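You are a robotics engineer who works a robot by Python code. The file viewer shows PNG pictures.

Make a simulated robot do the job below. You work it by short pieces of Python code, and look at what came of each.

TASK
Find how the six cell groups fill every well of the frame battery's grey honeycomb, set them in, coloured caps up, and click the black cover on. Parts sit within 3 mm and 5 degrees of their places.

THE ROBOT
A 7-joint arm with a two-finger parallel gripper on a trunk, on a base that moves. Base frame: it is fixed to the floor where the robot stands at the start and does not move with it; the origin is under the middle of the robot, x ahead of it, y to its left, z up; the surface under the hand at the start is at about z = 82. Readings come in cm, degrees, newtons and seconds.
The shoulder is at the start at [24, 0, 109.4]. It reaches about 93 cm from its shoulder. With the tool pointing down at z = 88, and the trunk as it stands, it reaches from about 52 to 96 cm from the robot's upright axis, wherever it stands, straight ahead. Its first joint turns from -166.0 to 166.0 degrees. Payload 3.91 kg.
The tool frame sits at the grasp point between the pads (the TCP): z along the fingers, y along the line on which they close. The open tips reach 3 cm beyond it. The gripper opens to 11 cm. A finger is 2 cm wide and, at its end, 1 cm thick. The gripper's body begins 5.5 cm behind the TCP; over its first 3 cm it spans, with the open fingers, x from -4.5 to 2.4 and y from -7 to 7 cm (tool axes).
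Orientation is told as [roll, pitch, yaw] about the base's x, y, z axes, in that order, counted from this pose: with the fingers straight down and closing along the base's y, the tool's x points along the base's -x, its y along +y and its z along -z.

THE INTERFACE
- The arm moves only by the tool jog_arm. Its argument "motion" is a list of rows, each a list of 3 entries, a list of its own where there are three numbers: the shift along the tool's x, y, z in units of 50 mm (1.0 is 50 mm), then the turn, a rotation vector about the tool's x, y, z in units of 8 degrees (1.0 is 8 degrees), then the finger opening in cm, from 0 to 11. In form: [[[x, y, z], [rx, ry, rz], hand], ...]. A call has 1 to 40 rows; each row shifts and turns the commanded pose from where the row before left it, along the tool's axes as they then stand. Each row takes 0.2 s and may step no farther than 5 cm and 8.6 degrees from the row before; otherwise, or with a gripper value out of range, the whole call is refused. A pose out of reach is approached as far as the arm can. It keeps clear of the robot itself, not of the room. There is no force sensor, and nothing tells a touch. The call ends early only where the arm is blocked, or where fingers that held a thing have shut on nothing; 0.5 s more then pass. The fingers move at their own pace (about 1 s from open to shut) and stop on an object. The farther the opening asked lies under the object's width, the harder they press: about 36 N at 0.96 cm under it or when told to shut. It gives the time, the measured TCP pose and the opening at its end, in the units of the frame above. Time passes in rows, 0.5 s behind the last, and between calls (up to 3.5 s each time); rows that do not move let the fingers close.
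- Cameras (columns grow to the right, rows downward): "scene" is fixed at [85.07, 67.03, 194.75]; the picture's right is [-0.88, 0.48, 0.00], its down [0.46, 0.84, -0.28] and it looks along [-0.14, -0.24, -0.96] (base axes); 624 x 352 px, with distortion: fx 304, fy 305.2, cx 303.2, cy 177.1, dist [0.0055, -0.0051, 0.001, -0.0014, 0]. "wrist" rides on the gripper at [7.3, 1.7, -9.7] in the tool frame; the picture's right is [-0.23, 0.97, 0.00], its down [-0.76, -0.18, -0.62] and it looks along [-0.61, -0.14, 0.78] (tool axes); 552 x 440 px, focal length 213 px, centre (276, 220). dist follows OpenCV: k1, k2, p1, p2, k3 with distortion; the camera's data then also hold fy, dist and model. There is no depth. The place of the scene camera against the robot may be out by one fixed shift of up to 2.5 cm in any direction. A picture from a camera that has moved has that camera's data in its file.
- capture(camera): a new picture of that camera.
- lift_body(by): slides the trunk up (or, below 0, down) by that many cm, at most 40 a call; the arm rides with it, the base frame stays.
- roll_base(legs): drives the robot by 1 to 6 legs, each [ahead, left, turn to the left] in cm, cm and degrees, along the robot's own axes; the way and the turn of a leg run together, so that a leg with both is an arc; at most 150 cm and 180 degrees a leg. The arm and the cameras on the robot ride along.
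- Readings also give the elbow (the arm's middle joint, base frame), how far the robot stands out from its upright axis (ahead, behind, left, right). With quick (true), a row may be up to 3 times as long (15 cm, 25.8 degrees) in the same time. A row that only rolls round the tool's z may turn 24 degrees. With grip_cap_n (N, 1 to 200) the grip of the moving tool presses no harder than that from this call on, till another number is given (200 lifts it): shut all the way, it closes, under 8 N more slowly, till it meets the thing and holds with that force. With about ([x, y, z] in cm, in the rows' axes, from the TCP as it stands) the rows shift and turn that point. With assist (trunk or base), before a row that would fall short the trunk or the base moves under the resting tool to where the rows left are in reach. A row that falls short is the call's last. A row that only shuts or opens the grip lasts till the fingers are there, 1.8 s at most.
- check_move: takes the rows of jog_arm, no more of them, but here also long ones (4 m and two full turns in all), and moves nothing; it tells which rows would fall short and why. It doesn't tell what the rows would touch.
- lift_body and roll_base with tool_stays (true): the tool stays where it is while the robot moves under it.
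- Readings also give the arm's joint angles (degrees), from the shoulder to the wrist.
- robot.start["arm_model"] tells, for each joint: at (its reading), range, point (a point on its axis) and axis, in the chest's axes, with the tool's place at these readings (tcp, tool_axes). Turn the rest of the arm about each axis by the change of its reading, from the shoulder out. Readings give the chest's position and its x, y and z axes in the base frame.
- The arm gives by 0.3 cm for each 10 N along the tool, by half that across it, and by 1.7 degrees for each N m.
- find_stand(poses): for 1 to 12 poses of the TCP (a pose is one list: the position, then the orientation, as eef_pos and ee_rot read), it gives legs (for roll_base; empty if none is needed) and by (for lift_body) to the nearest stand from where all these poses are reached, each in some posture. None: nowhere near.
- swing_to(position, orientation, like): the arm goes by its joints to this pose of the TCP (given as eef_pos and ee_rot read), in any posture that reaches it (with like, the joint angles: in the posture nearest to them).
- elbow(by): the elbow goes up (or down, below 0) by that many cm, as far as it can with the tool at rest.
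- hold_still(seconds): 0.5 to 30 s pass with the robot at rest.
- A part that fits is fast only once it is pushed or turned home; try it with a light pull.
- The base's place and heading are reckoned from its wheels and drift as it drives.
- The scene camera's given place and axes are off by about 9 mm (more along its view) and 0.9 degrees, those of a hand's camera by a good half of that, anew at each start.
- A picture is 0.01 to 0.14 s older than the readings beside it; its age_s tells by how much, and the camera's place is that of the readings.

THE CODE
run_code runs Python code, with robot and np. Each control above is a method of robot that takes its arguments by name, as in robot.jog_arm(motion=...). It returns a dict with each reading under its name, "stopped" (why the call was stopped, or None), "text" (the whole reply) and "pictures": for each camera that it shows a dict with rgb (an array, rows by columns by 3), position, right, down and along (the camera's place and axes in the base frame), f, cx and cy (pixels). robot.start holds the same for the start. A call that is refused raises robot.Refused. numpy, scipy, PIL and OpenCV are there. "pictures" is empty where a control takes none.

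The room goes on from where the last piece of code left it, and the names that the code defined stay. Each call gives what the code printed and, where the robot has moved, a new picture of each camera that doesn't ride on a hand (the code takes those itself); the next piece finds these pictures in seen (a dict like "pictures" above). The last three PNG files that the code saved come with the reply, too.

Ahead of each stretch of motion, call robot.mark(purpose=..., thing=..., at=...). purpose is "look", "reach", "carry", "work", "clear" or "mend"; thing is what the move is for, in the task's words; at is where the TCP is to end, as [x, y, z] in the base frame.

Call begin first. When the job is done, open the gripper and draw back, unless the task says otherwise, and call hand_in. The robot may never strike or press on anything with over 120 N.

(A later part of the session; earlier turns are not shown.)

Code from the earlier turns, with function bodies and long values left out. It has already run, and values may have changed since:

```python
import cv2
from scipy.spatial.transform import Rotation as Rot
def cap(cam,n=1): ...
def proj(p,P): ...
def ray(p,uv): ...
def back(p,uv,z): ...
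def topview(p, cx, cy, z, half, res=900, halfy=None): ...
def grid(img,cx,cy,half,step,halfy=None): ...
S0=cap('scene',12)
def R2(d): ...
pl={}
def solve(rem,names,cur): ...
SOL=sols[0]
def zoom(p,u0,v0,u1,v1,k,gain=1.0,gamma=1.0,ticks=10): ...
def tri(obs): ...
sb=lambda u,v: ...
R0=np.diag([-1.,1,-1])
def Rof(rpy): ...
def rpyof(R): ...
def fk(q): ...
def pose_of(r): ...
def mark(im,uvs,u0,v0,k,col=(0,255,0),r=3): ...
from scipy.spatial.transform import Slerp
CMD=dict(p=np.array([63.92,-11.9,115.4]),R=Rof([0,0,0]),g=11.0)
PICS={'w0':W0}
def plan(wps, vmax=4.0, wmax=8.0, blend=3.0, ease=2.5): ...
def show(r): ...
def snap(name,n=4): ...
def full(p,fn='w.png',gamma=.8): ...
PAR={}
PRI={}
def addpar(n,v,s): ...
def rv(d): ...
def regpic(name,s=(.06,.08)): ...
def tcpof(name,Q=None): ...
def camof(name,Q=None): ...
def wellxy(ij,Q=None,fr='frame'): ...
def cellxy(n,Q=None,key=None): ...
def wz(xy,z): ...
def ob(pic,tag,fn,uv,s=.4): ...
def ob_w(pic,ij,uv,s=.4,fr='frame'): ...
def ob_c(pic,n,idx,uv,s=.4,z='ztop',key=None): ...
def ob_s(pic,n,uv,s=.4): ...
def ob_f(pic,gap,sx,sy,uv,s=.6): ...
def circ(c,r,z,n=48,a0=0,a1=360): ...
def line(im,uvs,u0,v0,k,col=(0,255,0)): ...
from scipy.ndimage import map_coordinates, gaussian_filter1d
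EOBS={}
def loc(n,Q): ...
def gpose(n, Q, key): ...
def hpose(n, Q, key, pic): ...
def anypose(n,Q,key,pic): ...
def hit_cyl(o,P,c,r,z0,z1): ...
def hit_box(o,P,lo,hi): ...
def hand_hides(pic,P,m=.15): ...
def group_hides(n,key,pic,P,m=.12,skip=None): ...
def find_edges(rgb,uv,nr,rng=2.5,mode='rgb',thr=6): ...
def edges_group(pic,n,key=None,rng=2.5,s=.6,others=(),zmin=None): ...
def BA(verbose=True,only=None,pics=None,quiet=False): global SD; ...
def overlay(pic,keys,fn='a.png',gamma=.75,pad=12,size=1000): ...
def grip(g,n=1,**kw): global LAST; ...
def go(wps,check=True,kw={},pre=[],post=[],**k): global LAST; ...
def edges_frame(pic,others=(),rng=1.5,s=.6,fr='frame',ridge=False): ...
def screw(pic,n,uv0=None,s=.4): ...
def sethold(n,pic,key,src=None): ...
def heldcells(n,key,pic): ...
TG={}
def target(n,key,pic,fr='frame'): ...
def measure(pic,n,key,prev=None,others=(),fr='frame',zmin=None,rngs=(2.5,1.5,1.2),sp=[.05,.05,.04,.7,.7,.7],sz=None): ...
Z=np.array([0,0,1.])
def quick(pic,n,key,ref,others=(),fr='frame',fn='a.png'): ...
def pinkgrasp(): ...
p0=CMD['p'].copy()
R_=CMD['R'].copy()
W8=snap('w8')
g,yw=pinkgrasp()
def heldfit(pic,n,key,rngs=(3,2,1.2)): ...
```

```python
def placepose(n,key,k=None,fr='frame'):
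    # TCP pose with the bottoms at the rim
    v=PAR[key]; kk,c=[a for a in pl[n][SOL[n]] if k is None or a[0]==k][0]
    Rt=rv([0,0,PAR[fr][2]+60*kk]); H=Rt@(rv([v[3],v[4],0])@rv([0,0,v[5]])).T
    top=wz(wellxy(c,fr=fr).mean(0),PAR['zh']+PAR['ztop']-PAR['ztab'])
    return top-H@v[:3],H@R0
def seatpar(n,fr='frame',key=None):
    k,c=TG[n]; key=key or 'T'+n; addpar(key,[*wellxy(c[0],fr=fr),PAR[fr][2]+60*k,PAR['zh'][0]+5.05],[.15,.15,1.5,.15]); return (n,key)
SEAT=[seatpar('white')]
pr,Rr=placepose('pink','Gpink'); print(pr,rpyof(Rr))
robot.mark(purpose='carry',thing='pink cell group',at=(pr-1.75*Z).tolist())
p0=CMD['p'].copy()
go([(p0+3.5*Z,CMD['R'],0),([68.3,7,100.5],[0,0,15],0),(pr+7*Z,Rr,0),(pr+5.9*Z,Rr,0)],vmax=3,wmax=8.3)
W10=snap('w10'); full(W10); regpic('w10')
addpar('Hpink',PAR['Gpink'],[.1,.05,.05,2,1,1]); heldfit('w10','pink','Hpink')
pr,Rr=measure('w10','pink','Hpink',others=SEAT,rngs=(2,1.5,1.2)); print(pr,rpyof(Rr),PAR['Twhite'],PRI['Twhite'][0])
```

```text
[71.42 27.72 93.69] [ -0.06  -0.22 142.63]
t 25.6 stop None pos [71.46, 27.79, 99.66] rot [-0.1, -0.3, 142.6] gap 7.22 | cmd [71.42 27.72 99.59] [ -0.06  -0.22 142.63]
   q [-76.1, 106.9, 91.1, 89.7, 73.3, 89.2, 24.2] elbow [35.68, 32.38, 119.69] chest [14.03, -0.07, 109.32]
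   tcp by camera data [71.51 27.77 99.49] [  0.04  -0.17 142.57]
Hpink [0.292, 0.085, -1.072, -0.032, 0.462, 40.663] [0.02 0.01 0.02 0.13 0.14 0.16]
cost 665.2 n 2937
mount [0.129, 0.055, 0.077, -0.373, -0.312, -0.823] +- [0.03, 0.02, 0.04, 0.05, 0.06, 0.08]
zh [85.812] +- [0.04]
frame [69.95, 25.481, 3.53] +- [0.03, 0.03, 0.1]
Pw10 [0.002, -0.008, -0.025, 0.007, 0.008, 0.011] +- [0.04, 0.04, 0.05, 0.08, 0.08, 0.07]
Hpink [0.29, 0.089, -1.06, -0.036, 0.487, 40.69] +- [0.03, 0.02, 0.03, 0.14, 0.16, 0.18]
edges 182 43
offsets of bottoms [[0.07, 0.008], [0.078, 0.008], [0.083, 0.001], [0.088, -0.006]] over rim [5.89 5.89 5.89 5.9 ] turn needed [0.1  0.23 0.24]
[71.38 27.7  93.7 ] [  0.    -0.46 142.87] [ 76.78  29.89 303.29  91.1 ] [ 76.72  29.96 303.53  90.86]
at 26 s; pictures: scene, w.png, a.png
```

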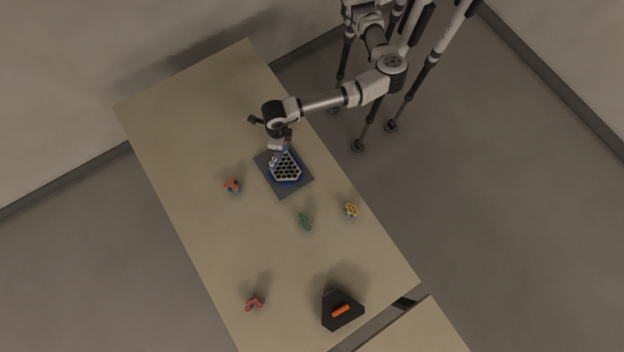

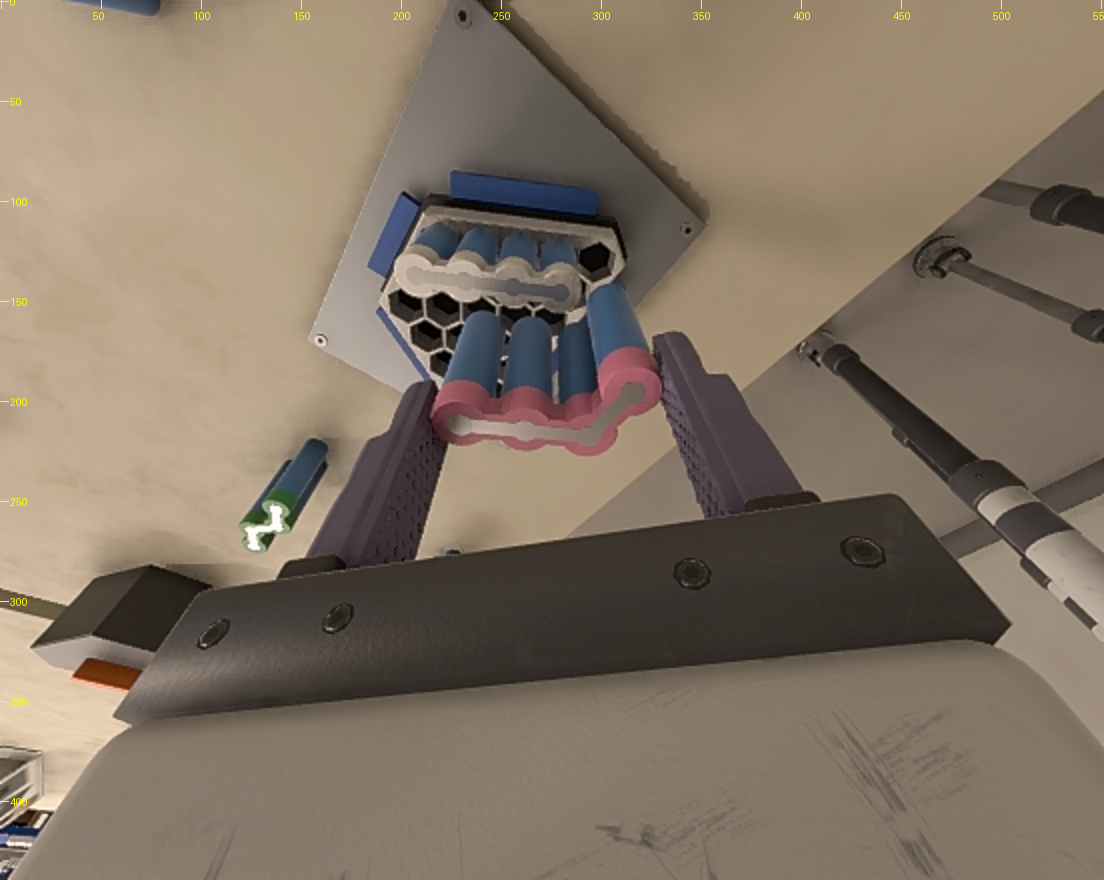

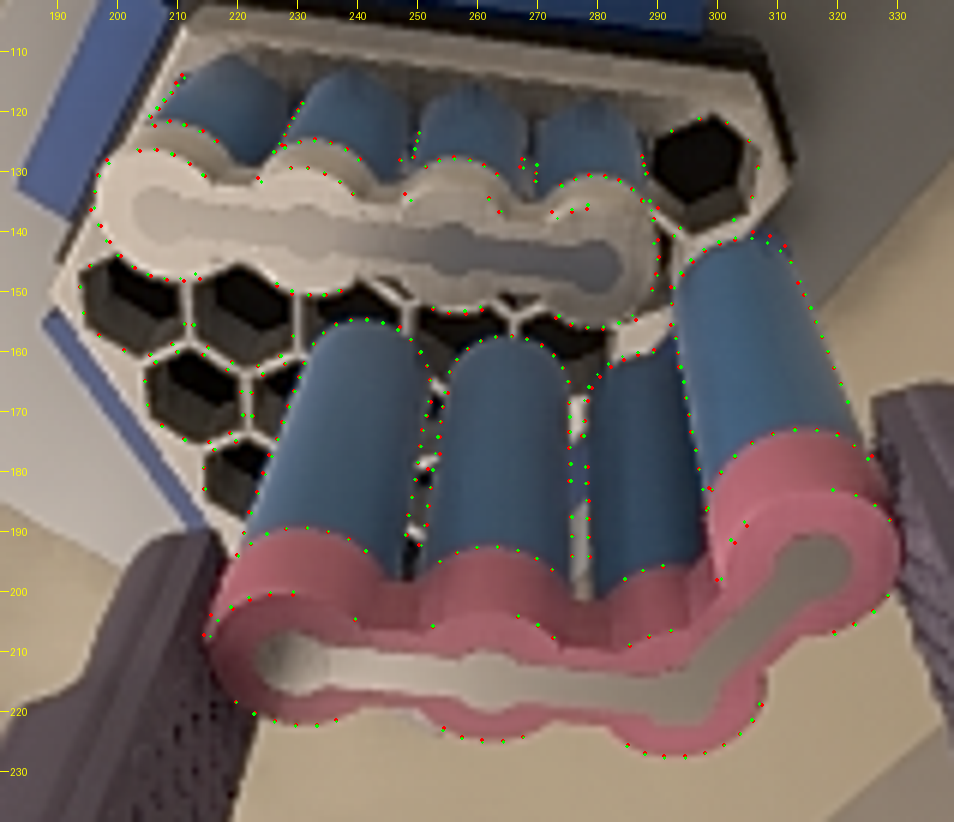

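```python
def screw(pic,n,uv0=None,s=.35,w=1.3):
    c=camof(pic); uv=proj(c,wz(PAR[n],PAR['zs'])) if uv0 is None else np.array(uv0,float)
    g=c['rgb'].astype(np.float32).mean(2); d=cv2.GaussianBlur(g,(0,0),2.2)-cv2.GaussianBlur(g,(0,0),1.1)
    a=np.arange(-w,w+.01,.05); U,V=np.meshgrid(uv[0]+a,uv[1]+a); m=map_coordinates(d,[V,U],order=3); i=m.argmax(); f=np.array([U.ravel()[i],V.ravel()[i]])
    ok=np.abs(f-uv).max()<w-.06 and m.max()>4
    print('  ',n,f,f-proj(c,wz(PAR[n],PAR['zs'])),ok)
    if ok: ob_s(pic,n,f,s)
def screws(pic,hide,names=('s0','s1','s2','s3')):
    for n in names:
        P=wz(PAR[n],PAR['zs'])[None]
        if not(hand_hides(pic,P,.4)[0] or any(group_hides(m,k,pic,P,.5)[0] for m,k in hide)): screw(pic,n)
screws('w10',SEAT+[('pink','Hpink')]); BA(verbose=['Twhite','frame'])
pr,Rr=target('pink','Hpink','w10')
go([(pr+5.2*Z,Rr,0),(pr+.45*Z,Rr,0)],vmax=1.3)
def relook(pic,n,key,fr='frame',sn=('s0','s1','s2','s3'),ref=None):
    p=snap(pic); regpic(pic)
    for rng in(2.5,1.5,1.2):
        b=edges_frame(pic,[(n,key)]+SEAT,min(rng,2),fr=fr)
        for m,k in SEAT: edges_group(pic,m,k,rng,others=[(n,key)]+[o for o in SEAT if o[0]!=m],zmin=PAR['zh'][0]+.3)
        BA(quiet=True,only=['P'+pic],pics=[pic])
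    screws(pic,SEAT+[(n,key)],sn)
    BA(verbose=[k for m,k in SEAT]); out=target(n,key,pic,fr); print('tcp-cmd',tcpof(pic)[0]-CMD['p'],'frame edges',b)
    addpar('tmp',PAR[key],[.1,.1,.1,1,1,1])
    for rng in(1.5,1): edges_group(pic,n,'tmp',rng,others=SEAT,zmin=PAR['zh'][0]+1.5); BA(quiet=True,only=['tmp'],pics=[pic])
    print('shift in the grip',PAR['tmp']-PAR[key]); overlay(pic,['tmp','frame']+[k for m,k in SEAT]); del EOBS[(pic,'tmp')],PAR['tmp']
    return out
pr,Rr=relook('w11','pink','Hpink'); print(pr,rpyof(Rr))
```

```text
s0 [343.59 114.88] [-0.05  0.75] True
   s1 [230.77   7.39] [0.2  1.25] False
   s3 [159.75 169.88] [0.3 0.4] True
cost 668.3 n 2941
frame [69.948, 25.481, 3.534] +- [0.03, 0.03, 0.1]
Twhite [76.785, 29.889, 303.32, 91.108] +- [0.03, 0.04, 0.22, 0.07]
offsets of bottoms [[0.077, -0.002], [0.085, -0.002], [0.089, -0.008], [0.094, -0.015]] over rim [5.9  5.89 5.9  5.91] turn needed [0.1  0.25 0.22]
t 27.3 stop None pos [71.24, 27.77, 94.04] rot [-0.2, -0.2, 143.0] gap 7.22 | cmd [71.37 27.71 94.14] [  0.01  -0.48 142.84]
   q [-76.3, 103.1, 95.0, 92.0, 77.2, 84.8, 22.5] elbow [35.91, 33.3, 117.36] chest [14.03, -0.06, 109.32]
   tcp by camera data [71.29 27.75 94.07] [  0.04  -0.19 143.02]
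   s0 [357.22 129.16] [0.3 0.5] True
   s2 [246.98 244.67] [0.15 0.4 ] True
   s3 [137.12 190.28] [-0.55  0.45] True
cost 704.7 n 3085
Twhite [76.783, 29.912, 303.273, 91.023] +- [0.03, 0.03, 0.15, 0.05]
offsets of bottoms [[-0.063, -0.039], [-0.069, -0.04], [-0.073, -0.034], [-0.077, -0.028]] over rim [0.45 0.44 0.45 0.46] turn needed [ 0.1   0.31 -0.2 ]
tcp-cmd [-0.07  0.01 -0.03] frame edges 16
shift in the grip [ 0.01  0.01 -0.   -0.18  0.51 -0.  ]
[71.49 27.73 93.69] [  0.12  -0.8  142.65]
at 27 s; pictures: scene, a.png
```

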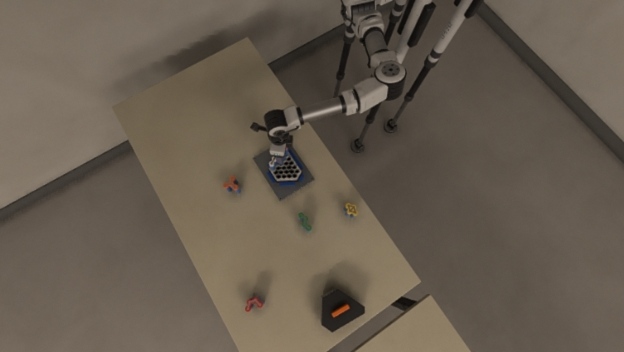

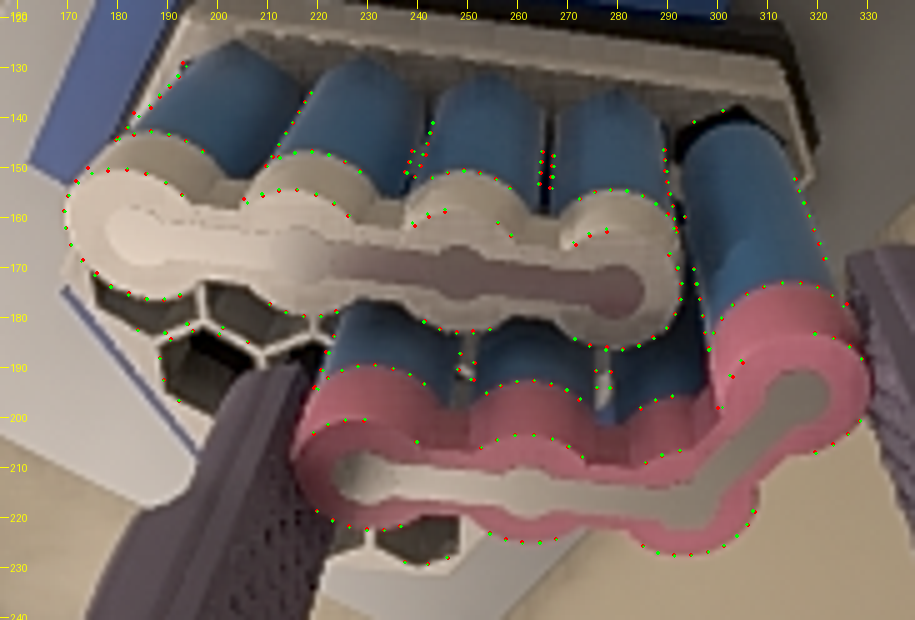

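```python
p0=CMD['p']+[.075,.035,0]; R_=rv([0,0,-.15])@CMD['R']
r=go([([p0[0],p0[1],94.05],R_,0),([p0[0],p0[1],93.0],R_,0)],vmax=.4)
pr,Rr=relook('w12','pink','Hpink')
```

```text
t 28.8 stop None pos [71.41, 27.72, 92.97] rot [-0.2, -0.2, 143.0] gap 7.22 | cmd [71.45 27.75 93.  ] [  0.01  -0.48 142.69]
   q [-76.0, 102.2, 95.9, 91.9, 78.0, 84.0, 22.5] elbow [35.61, 33.42, 116.84] chest [14.03, -0.07, 109.32]
   tcp by camera data [71.29 27.75 92.91] [  0.02  -0.14 142.97]
   s0 [362.38 133.57] [0.05 0.3 ] True
   s2 [247.24 251.16] [0.1 0.3] True
   s3 [133.41 196.37] [-0.25  0.35] True
cost 743.3 n 3227
Twhite [76.774, 29.909, 303.304, 91.009] +- [0.03, 0.03, 0.13, 0.04]
offsets of bottoms [[0.068, -0.001], [0.062, -0.001], [0.059, 0.003], [0.056, 0.008]] over rim [-0.69 -0.69 -0.68 -0.67] turn needed [ 0.06  0.34 -0.15]
tcp-cmd [-0.03  0.01 -0.03] frame edges 11
shift in the grip [ 0.    0.01  0.01 -0.38  0.68 -0.04]
at 29 s; pictures: scene, a.png
```

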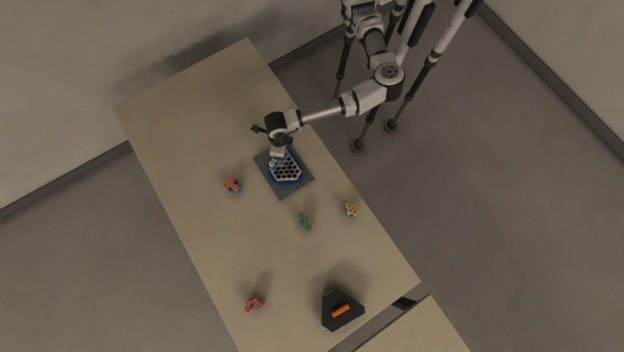

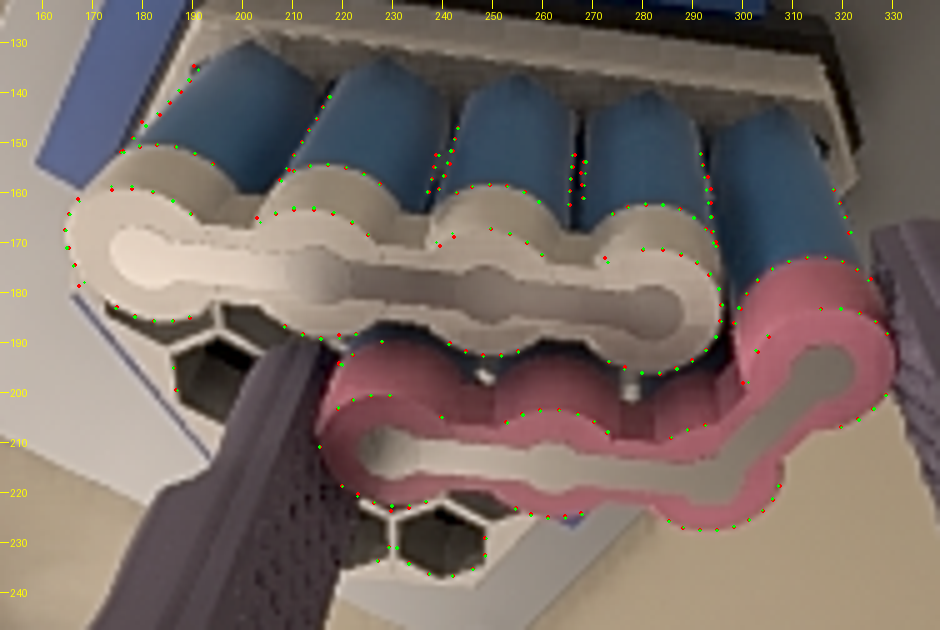

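```python
r=go([(CMD['p']+[-.02,0,-1.3],CMD['R'],0)],vmax=.6)
pr,Rr=relook('w13','pink','Hpink')
```

```text
t 30.0 stop None pos [71.55, 27.68, 91.99] rot [-0.1, -0.2, 143.0] gap 7.22 | cmd [71.43 27.75 91.7 ] [  0.01  -0.48 142.69]
   q [-76.0, 101.4, 96.7, 91.9, 78.7, 83.3, 22.4] elbow [35.78, 33.53, 116.1] chest [14.0, -0.07, 109.34]
   tcp by camera data [71.4  27.65 91.95] [  0.1   -0.15 143.  ]
   s0 [366.19 137.03] [0.25 0.15] True
   s2 [247.18 255.46] [ 1.  -1.3] False
   s3 [128.09 201.74] [-0.05  0.35] True
cost 775.6 n 3375
Twhite [76.783, 29.906, 303.304, 90.982] +- [0.03, 0.03, 0.12, 0.04]
offsets of bottoms [[0.041, 0.007], [0.036, 0.007], [0.032, 0.012], [0.029, 0.017]] over rim [-1.71 -1.71 -1.71 -1.7 ] turn needed [ 0.12  0.3  -0.16]
tcp-cmd [-0.01  0.02  0.24] frame edges 22
shift in the grip [ 0.    0.   -0.01  0.2  -0.24  0.34]
at 30 s; pictures: scene, a.png
```

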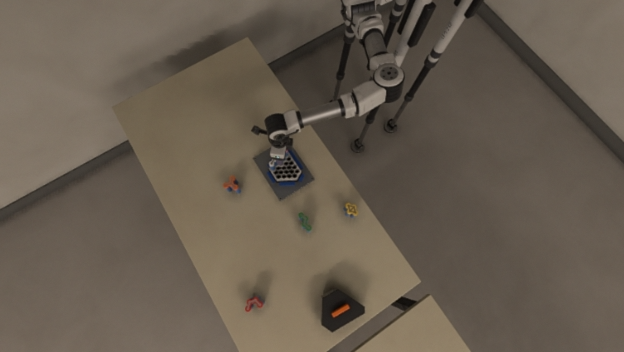

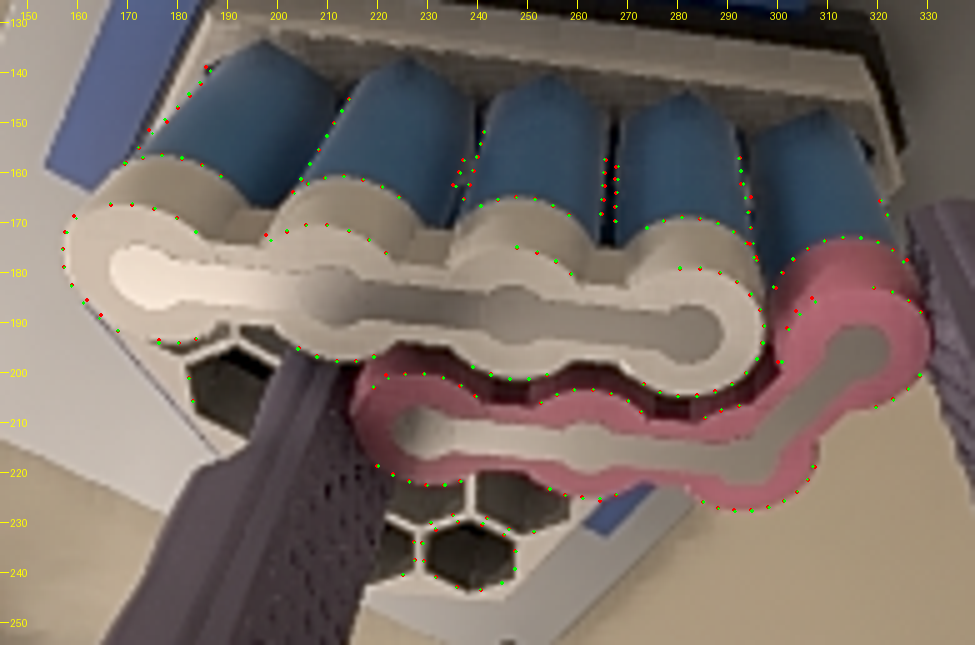

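```python
SEAT.append(seatpar('pink'))
def yellowgrasp():
    c=cellxy('yellow'); m=(c[0]+c[2])/2; d=c[1]-m
    return (c[1]+m)/2,np.degrees(np.arctan2(d[1],d[0]))+90
g,yw=yellowgrasp(); print(g,yw)
p0=CMD['p'].copy(); R_=CMD['R'].copy()
wp=[(p0+5*Z,R_,8.0),([70.3,31,98.5],[0,0,134],8),([*g,97.5],[0,0,yw],6),([*g,94.3],[0,0,yw],6)]
go(wp+[([*g,89.9],[0,0,yw],6),([*g,101],[0,0,yw],6)],check='only')
robot.mark(purpose='clear',thing='pink cell group',at=(p0+5*Z).tolist())
grip(8.0)
robot.mark(purpose='reach',thing='yellow cell group',at=[float(g[0]),float(g[1]),89.9])
go(wp)
def pregrasp(pic,n,rngs=(5,3,1.5,1.2)):
    p=snap(pic); full(p); regpic(pic)
    for rng in rngs:
        edges_group(pic,n,rng=rng); BA(quiet=True,only=[n],pics=[pic])
    BA(verbose=['mount',n,'P'+pic,'ztop']); overlay(pic,[n]); print('tcp-cmd',tcpof(pic)[0]-CMD['p'],rpyof(tcpof(pic)[1]))
pregrasp('w14','yellow'); print(yellowgrasp())
```

```text
[59.76 59.08] 73.59520686231781
18 every row is in reach
t 30.9 stop None pos [71.46, 27.75, 91.74] rot [0.2, -0.4, 142.6] gap 8.01 | cmd [71.43 27.75 91.7 ] [  0.01  -0.48 142.69]
   q [-75.8, 101.3, 96.9, 91.8, 78.8, 83.3, 22.6] elbow [36.49, 33.3, 115.84] chest [14.01, -0.08, 109.32]
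t 34.3 stop None pos [59.66, 59.16, 94.2] rot [-0.1, 0.0, 73.7] gap 5.91 | cmd [59.76 59.08 94.3 ] [ 0.   0.  73.6]
   q [-81.6, 96.2, 93.1, 45.1, 83.4, 92.0, 142.9] elbow [32.52, 34.6, 112.78] chest [14.02, -0.07, 109.33]
   tcp by camera data [59.63 59.04 94.16] [ 0.03  0.04 73.64]
cost 804.3 n 3500
mount [0.143, 0.06, 0.065, -0.345, -0.323, -0.843] +- [0.03, 0.02, 0.04, 0.05, 0.06, 0.08]
ztop [88.943] +- [0.04]
yellow [59.139, 60.283, -15.973] +- [0.06, 0.06, 0.3]
Pw14 [0.008, 0.004, 0.046, 0.019, -0.023, -0.0] +- [0.06, 0.05, 0.04, 0.07, 0.07, 0.08]
tcp-cmd [-0.07  0.02 -0.03] [-0.05 -0.   73.67]
(array([59.71, 59.06]), np.float64(74.02651828172222))
at 34 s; pictures: scene, w.png, a.png
```

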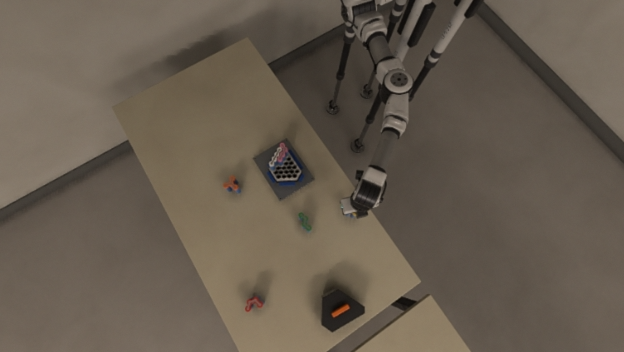

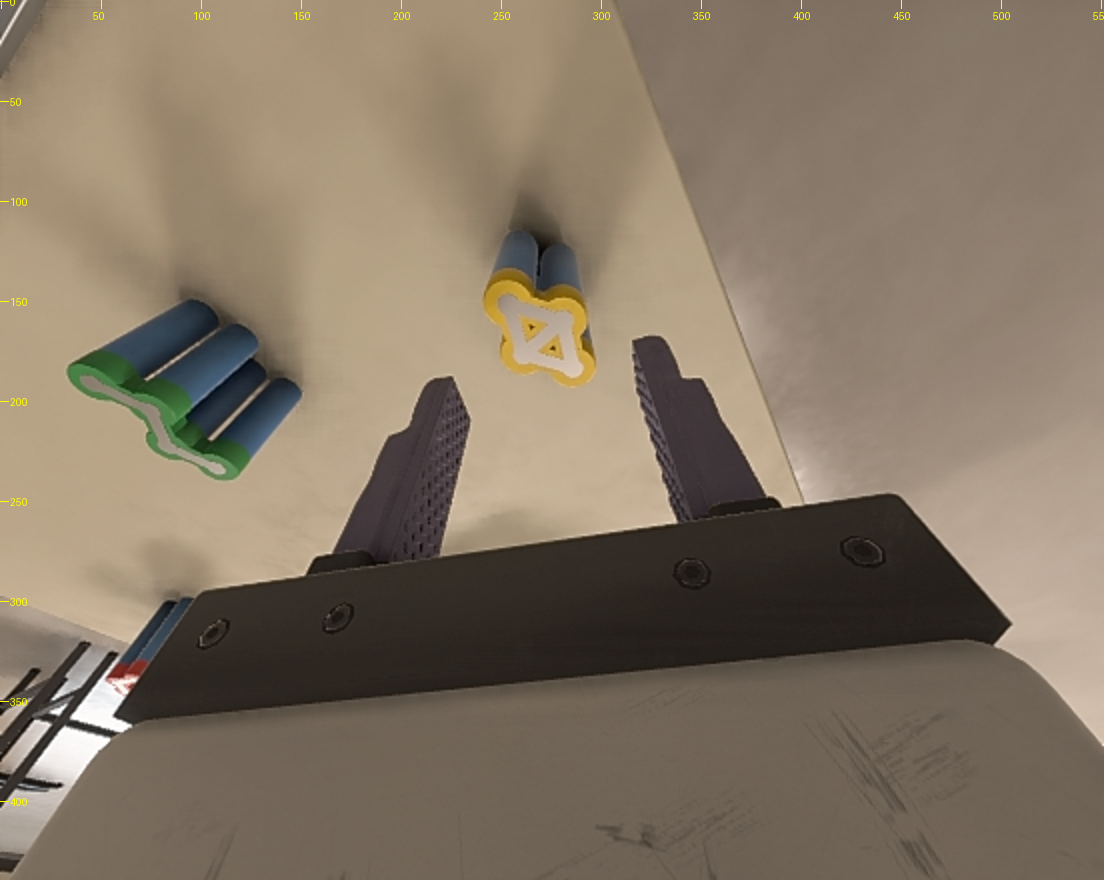

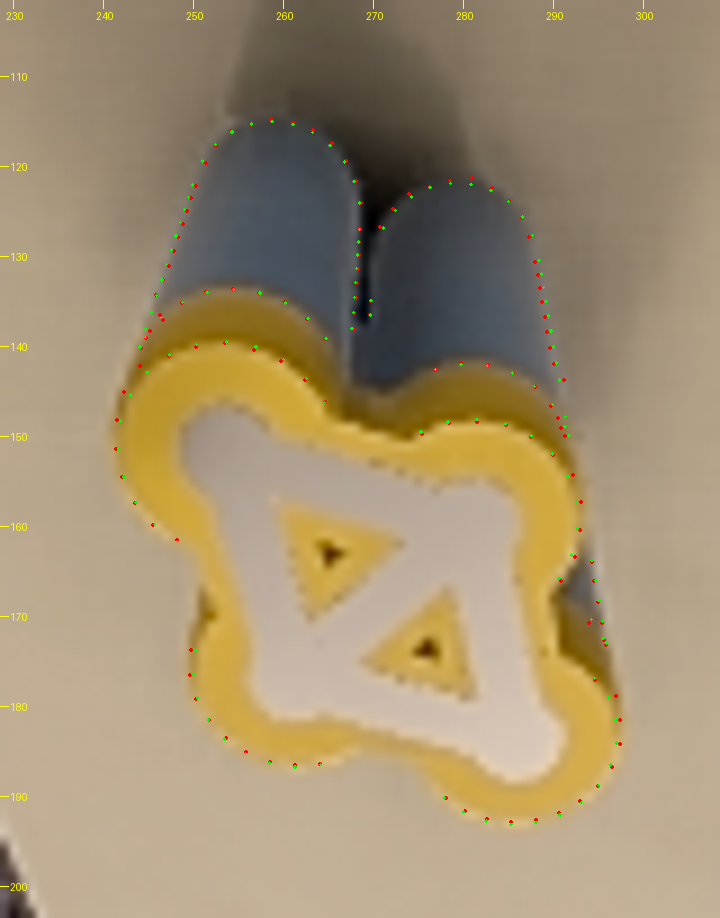

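```python
for rng in(3,2,1.2): edges_group('w14','green',rng=rng); BA(quiet=True,only=['green'],pics=['w14'])
print(PAR['green'])
g,yw=yellowgrasp()
go([([g[0]+.06,g[1],89.95],[0,0,yw],4.8)],vmax=2,post=[0])
W15=snap('w15'); regpic('w15'); sethold('yellow','w15','Gyellow'); heldfit('w15','yellow','Gyellow'); overlay('w15',['Gyellow'],pad=30)
```

```text
[76.41 56.92 20.14]
t 36.3 stop None pos [59.88, 59.17, 89.81] rot [-0.1, 0.0, 74.2] gap 3.61 | cmd [59.77 59.06 89.95] [ 0.    0.   74.03]
   q [-81.3, 92.8, 94.5, 45.0, 84.7, 88.7, 142.3] elbow [33.01, 35.34, 110.6] chest [14.02, -0.07, 109.33]
   tcp by camera data [59.82 59.23 89.83] [-0.08  0.09 74.19]
Gyellow [ -0.63   0.09  -0.92   0.     0.   -90.17]
Gyellow [-0.662, 0.005, -0.952, 0.206, 0.115, -90.981] [0.01 0.01 0.03 0.14 0.14 0.29]
at 36 s; pictures: scene, a.png
```

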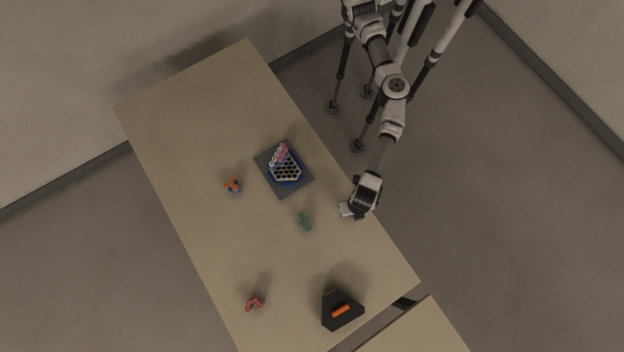

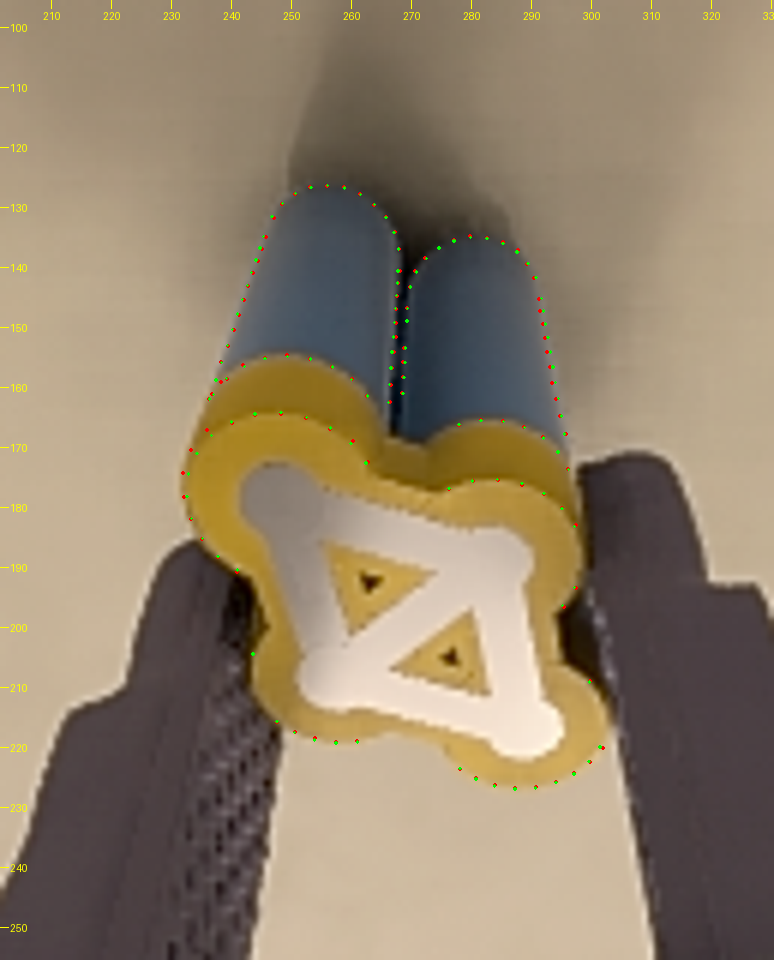

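```python
pr,Rr=placepose('yellow','Gyellow',0); print(pr,rpyof(Rr))
robot.mark(purpose='carry',thing='yellow cell group',at=(pr-1.75*Z).tolist())
p0=CMD['p'].copy()
go([(p0+3.5*Z,CMD['R'],0),([64,52.5,100],[0,0,79],0),(pr+7*Z,Rr,0),(pr+5.8*Z,Rr,0)],vmax=3.3,wmax=8)
def hover(pic,n,fr='frame',sn=('s0','s1','s2','s3')):
    p=snap(pic); full(p); regpic(pic)
    addpar('H'+n,PAR['G'+n],[.04,.03,.03,.25,.4,.4]); heldfit(pic,n,'H'+n,(1.5,1)); print('G',PAR['G'+n])
    measure(pic,n,'H'+n,others=SEAT,rngs=(1.8,1.2,1),fr=fr)
    screws(pic,SEAT+[(n,'H'+n)],sn); BA(verbose=[k for m,k in SEAT])
    pr,Rr=target(n,'H'+n,pic,fr); print(pr,rpyof(Rr),'tcp-cmd',tcpof(pic)[0]-CMD['p'],rpyof(tcpof(pic)[1])-rpyof(CMD['R'])); return pr,Rr
pr,Rr=hover('w16','yellow')
```

```text
[75.58 34.13 93.55] [-0.21 -0.11 94.53]
t 39.5 stop None pos [75.59, 34.08, 99.22] rot [-0.1, -0.1, 94.3] gap 3.6 | cmd [75.58 34.13 99.35] [-0.21 -0.11 94.53]
   q [-69.5, 102.5, 90.9, 71.0, 78.0, 93.2, 83.8] elbow [39.54, 31.64, 117.15] chest [14.03, -0.06, 109.32]
   tcp by camera data [75.51 34.01 99.22] [ 0.02 -0.09 94.46]
Hyellow [-0.665, 0.004, -0.939, 0.215, 0.163, -91.068] [0.01 0.01 0.02 0.12 0.13 0.23]
G [ -0.66   0.    -0.95   0.21   0.11 -90.98]
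cost 992.2 n 4228
mount [0.156, 0.064, 0.057, -0.329, -0.346, -0.845] +- [0.02, 0.02, 0.03, 0.04, 0.05, 0.07]
zh [85.798] +- [0.03]
frame [69.946, 25.473, 3.547] +- [0.02, 0.02, 0.09]
Pw16 [0.043, -0.076, -0.048, 0.031, -0.025, 0.003] +- [0.03, 0.03, 0.03, 0.07, 0.07, 0.06]
Hyellow [-0.664, 0.002, -0.944, 0.209, 0.164, -91.068] +- [0.02, 0.01, 0.02, 0.12, 0.14, 0.24]
edges 117 116
offsets of bottoms [[0.01, -0.14], [0.006, -0.148], [0.001, -0.141], [-0.002, -0.148]] over rim [5.65 5.64 5.65 5.65] turn needed [ 0.05 -0.14  0.23]
   s2 [358.18 170.13] [0.1  0.15] True
cost 992.4 n 4230
Twhite [76.78, 29.924, 303.342, 90.973] +- [0.02, 0.02, 0.1, 0.03]
Tpink [69.947, 25.51, 183.675, 90.965] +- [0.03, 0.02, 0.21, 0.06]
offsets of bottoms [[0.009, -0.14], [0.005, -0.147], [0.001, -0.14], [-0.003, -0.147]] over rim [5.65 5.64 5.65 5.64] turn needed [ 0.06 -0.14  0.23]
[75.56 34.27 93.71] [-0.35 -0.16 94.76] tcp-cmd [ 0.02 -0.13 -0.14] [ 0.14 -0.   -0.15]
at 40 s; pictures: scene, w.png, a.png
```

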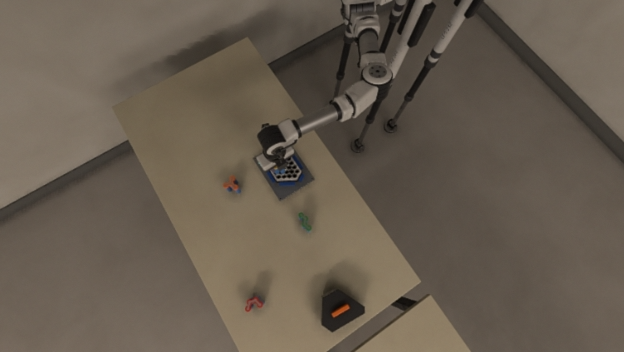

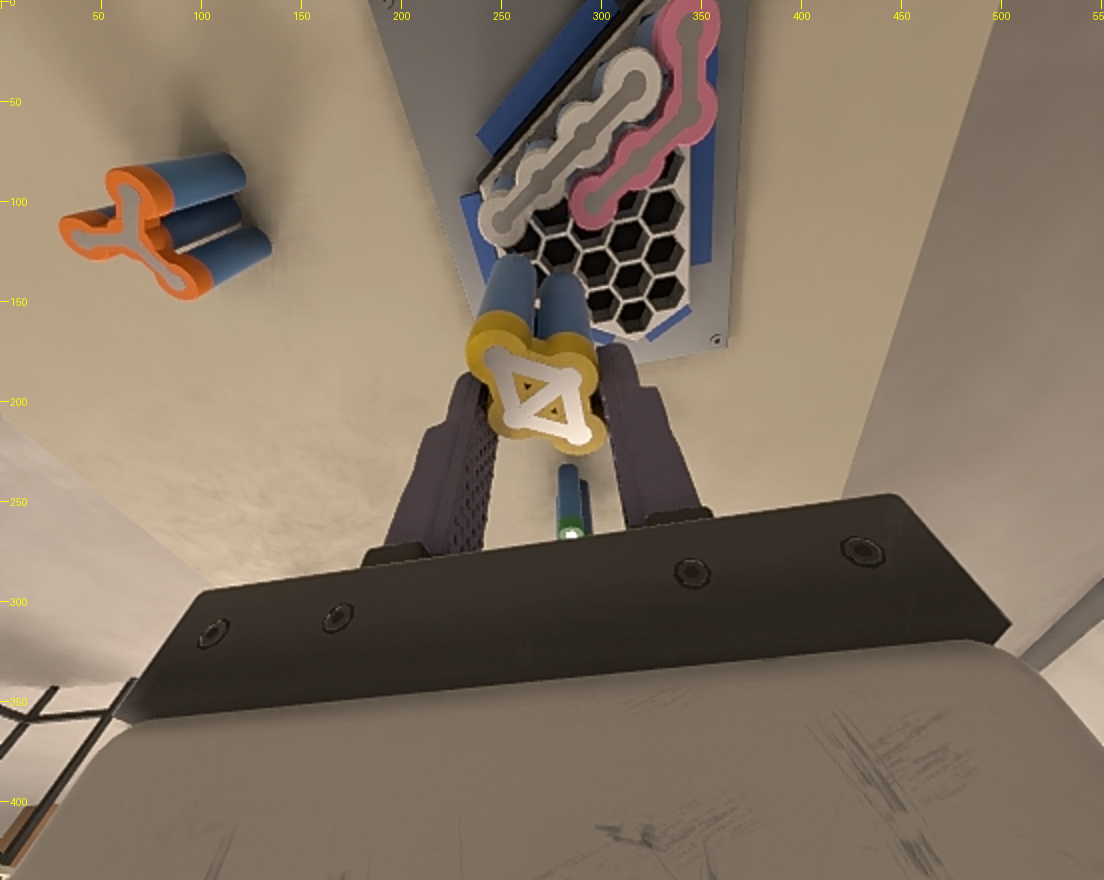

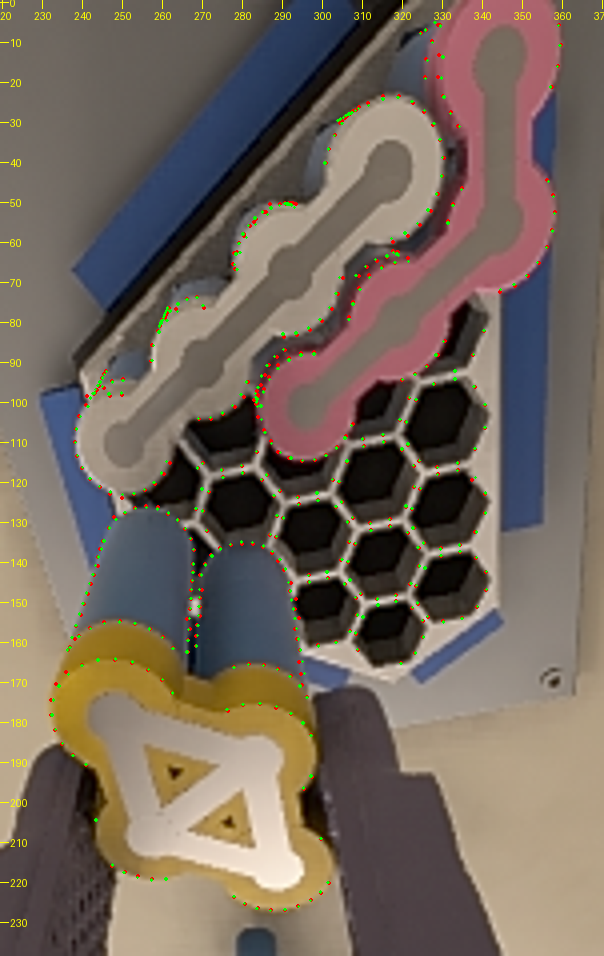

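```python
for rng in(3,2,1.2): edges_group('w16','orange',rng=rng); BA(quiet=True,only=['orange'],pics=['w16'])
print(PAR['orange'])
def mix(a,b,f): return a[0]*(1-f)+b[0]*f,Slerp([0,1],Rot.from_matrix(np.array([a[1],b[1]])))(f).as_matrix()
pm,Rm=mix(placepose('yellow','Hyellow',0),(pr,Rr),.4)
go([(pm+5.3*Z,Rm,0),(pm+.45*Z,Rm,0)],vmax=1.3)
pr,Rr=relook('w17','yellow','Hyellow'); print(pr,rpyof(Rr))
```

```text
[93.13 28.8  20.58]
t 41.2 stop None pos [75.54, 34.21, 94.0] rot [-0.1, -0.1, 94.3] gap 3.6 | cmd [75.57 34.19 94.08] [-0.26 -0.16 94.67]
   q [-70.1, 98.6, 93.6, 72.8, 80.8, 89.1, 83.2] elbow [39.47, 32.28, 114.5] chest [14.03, -0.06, 109.32]
   tcp by camera data [75.56 34.24 93.92] [ 0.15 -0.04 94.42]
   s2 [372.23 189.28] [0.15 0.05] True
cost 1126.1 n 4654
Twhite [76.781, 29.915, 303.333, 90.988] +- [0.02, 0.02, 0.1, 0.03]
Tpink [69.94, 25.509, 183.46, 90.975] +- [0.02, 0.02, 0.16, 0.04]
offsets of bottoms [[-0.045, 0.089], [-0.049, 0.081], [-0.054, 0.088], [-0.058, 0.081]] over rim [0.42 0.42 0.43 0.42] turn needed [ 0.14 -0.17  0.25]
tcp-cmd [-0.01  0.05 -0.08] frame edges 75
shift in the grip [-0.02  0.01  0.03  0.24  0.7  -0.03]
[75.6  34.08 93.65] [-0.45 -0.29 94.92]
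at 41 s; pictures: scene, a.png
```

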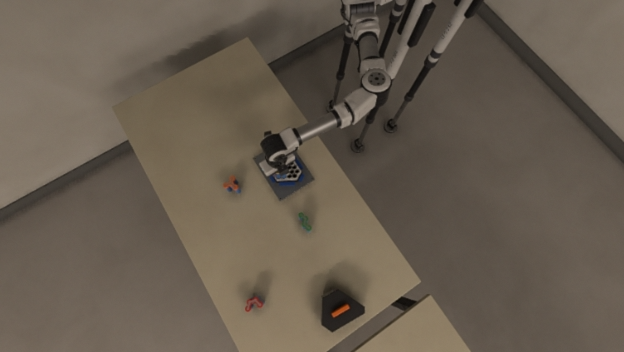

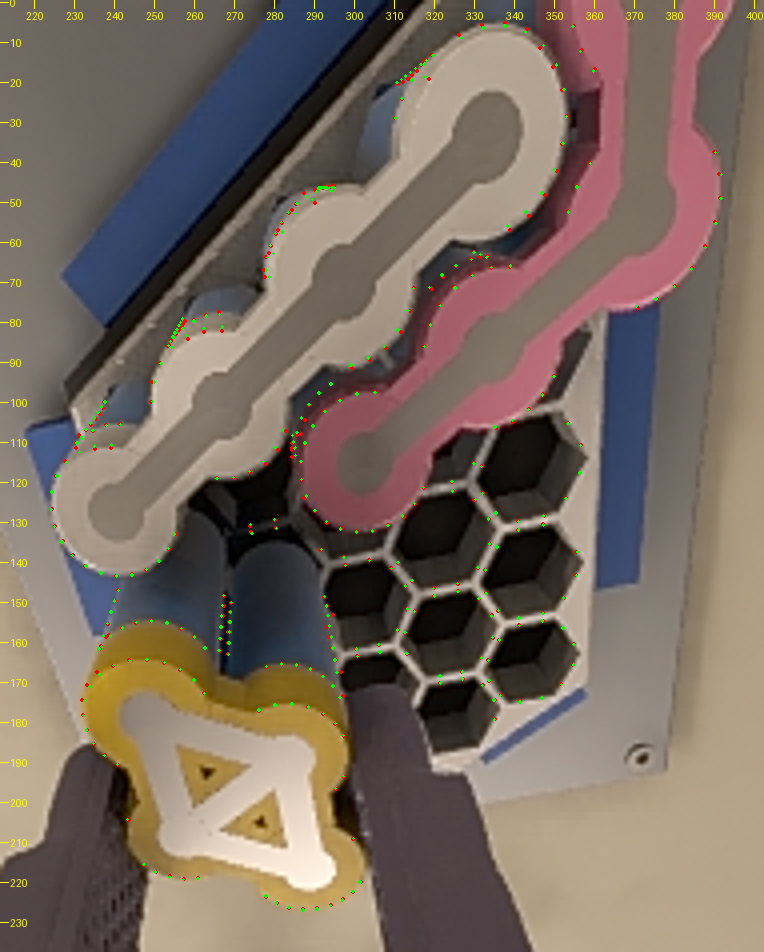

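```python
def insert(dxy,dyaw,zr,depth=1.95):
    p0=CMD['p']+[dxy[0],dxy[1],0]; R_=rv([0,0,dyaw])@CMD['R']
    r=go([([p0[0],p0[1],p0[2]-.1],R_,0),([p0[0],p0[1],zr-.7],R_,0)],vmax=.4)
    if r['eef_pos'][2]-CMD['p'][2]>.2 or r['stopped']: print('NOT FREE'); return False
    return True
ok=insert((.03,-.055),.15,93.62)
pr,Rr=relook('w18','yellow','Hyellow')
```

```text
t 42.8 stop None pos [75.62, 34.26, 92.85] rot [0.2, 0.0, 94.8] gap 3.6 | cmd [75.6  34.13 92.92] [-0.26 -0.16 94.82]
   q [-69.9, 97.8, 94.2, 72.8, 81.3, 88.3, 82.8] elbow [39.49, 32.26, 114.12] chest [14.02, -0.07, 109.33]
   tcp by camera data [75.7  34.08 92.83] [ 0.18  0.04 94.84]
   s2 [375.98 195.83] [0.2  0.15] True
cost 1204.7 n 4870
Twhite [76.781, 29.912, 303.329, 90.994] +- [0.02, 0.02, 0.09, 0.03]
Tpink [69.942, 25.509, 183.398, 90.968] +- [0.02, 0.02, 0.14, 0.04]
offsets of bottoms [[0.01, 0.029], [0.013, 0.035], [0.016, 0.03], [0.019, 0.035]] over rim [-0.72 -0.73 -0.71 -0.72] turn needed [ 0.26 -0.29 -0.17]
tcp-cmd [ 0.04  0.06 -0.06] frame edges 58
shift in the grip [-0.01 -0.    0.02  0.29  0.46  0.07]
at 43 s; pictures: scene, a.png
```

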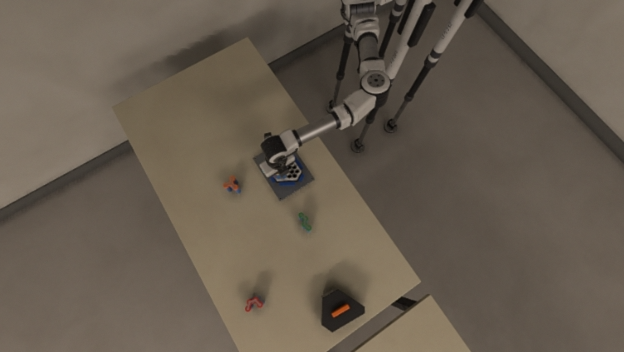

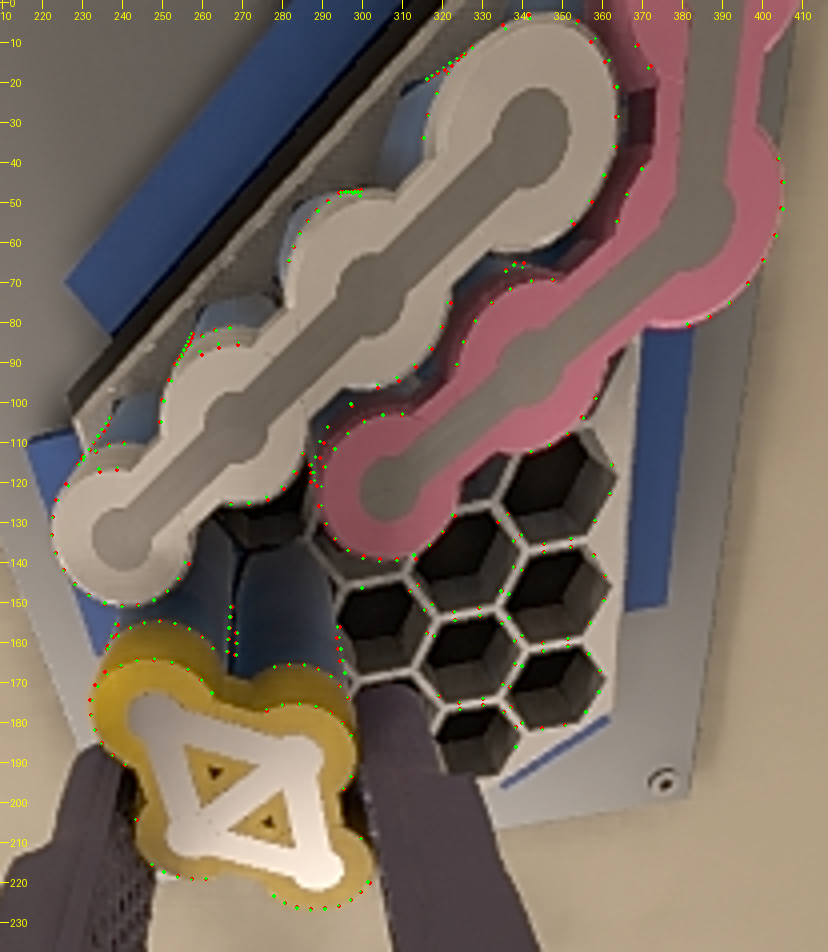

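```python
r=go([(CMD['p']+[0,-.01,-1.27],CMD['R'],0)],vmax=.6)
pr,Rr=relook('w19','yellow','Hyellow')
zoom(PICS['w10'],5,270,115,355,9,gamma=.6).save('b.png')
zoom(S0,312,282,370,338,16,gamma=.6).save('c.png')
```

```text
t 43.8 stop None pos [75.74, 34.28, 91.79] rot [-0.1, -0.2, 94.8] gap 3.6 | cmd [75.6  34.12 91.65] [-0.26 -0.16 94.82]
   q [-70.1, 97.0, 94.8, 73.3, 82.0, 87.4, 82.4] elbow [39.37, 32.57, 113.61] chest [14.01, -0.07, 109.33]
   tcp by camera data [75.55 34.26 91.85] [ 0.01 -0.07 94.89]
   s2 [379.46 201.39] [0.1 0. ] True
cost 1281.5 n 5071
Twhite [76.784, 29.918, 303.317, 90.99] +- [0.02, 0.02, 0.09, 0.03]
Tpink [69.94, 25.515, 183.357, 90.951] +- [0.02, 0.02, 0.13, 0.03]
offsets of bottoms [[-0.008, 0.014], [-0.004, 0.021], [0.001, 0.014], [0.004, 0.022]] over rim [-1.77 -1.77 -1.76 -1.76] turn needed [ 0.1  -0.12 -0.23]
tcp-cmd [0.   0.04 0.16] frame edges 50
shift in the grip [-0.01 -0.    0.01  0.29  0.49  0.09]
at 44 s; pictures: scene, a.png, b.png, c.png
```

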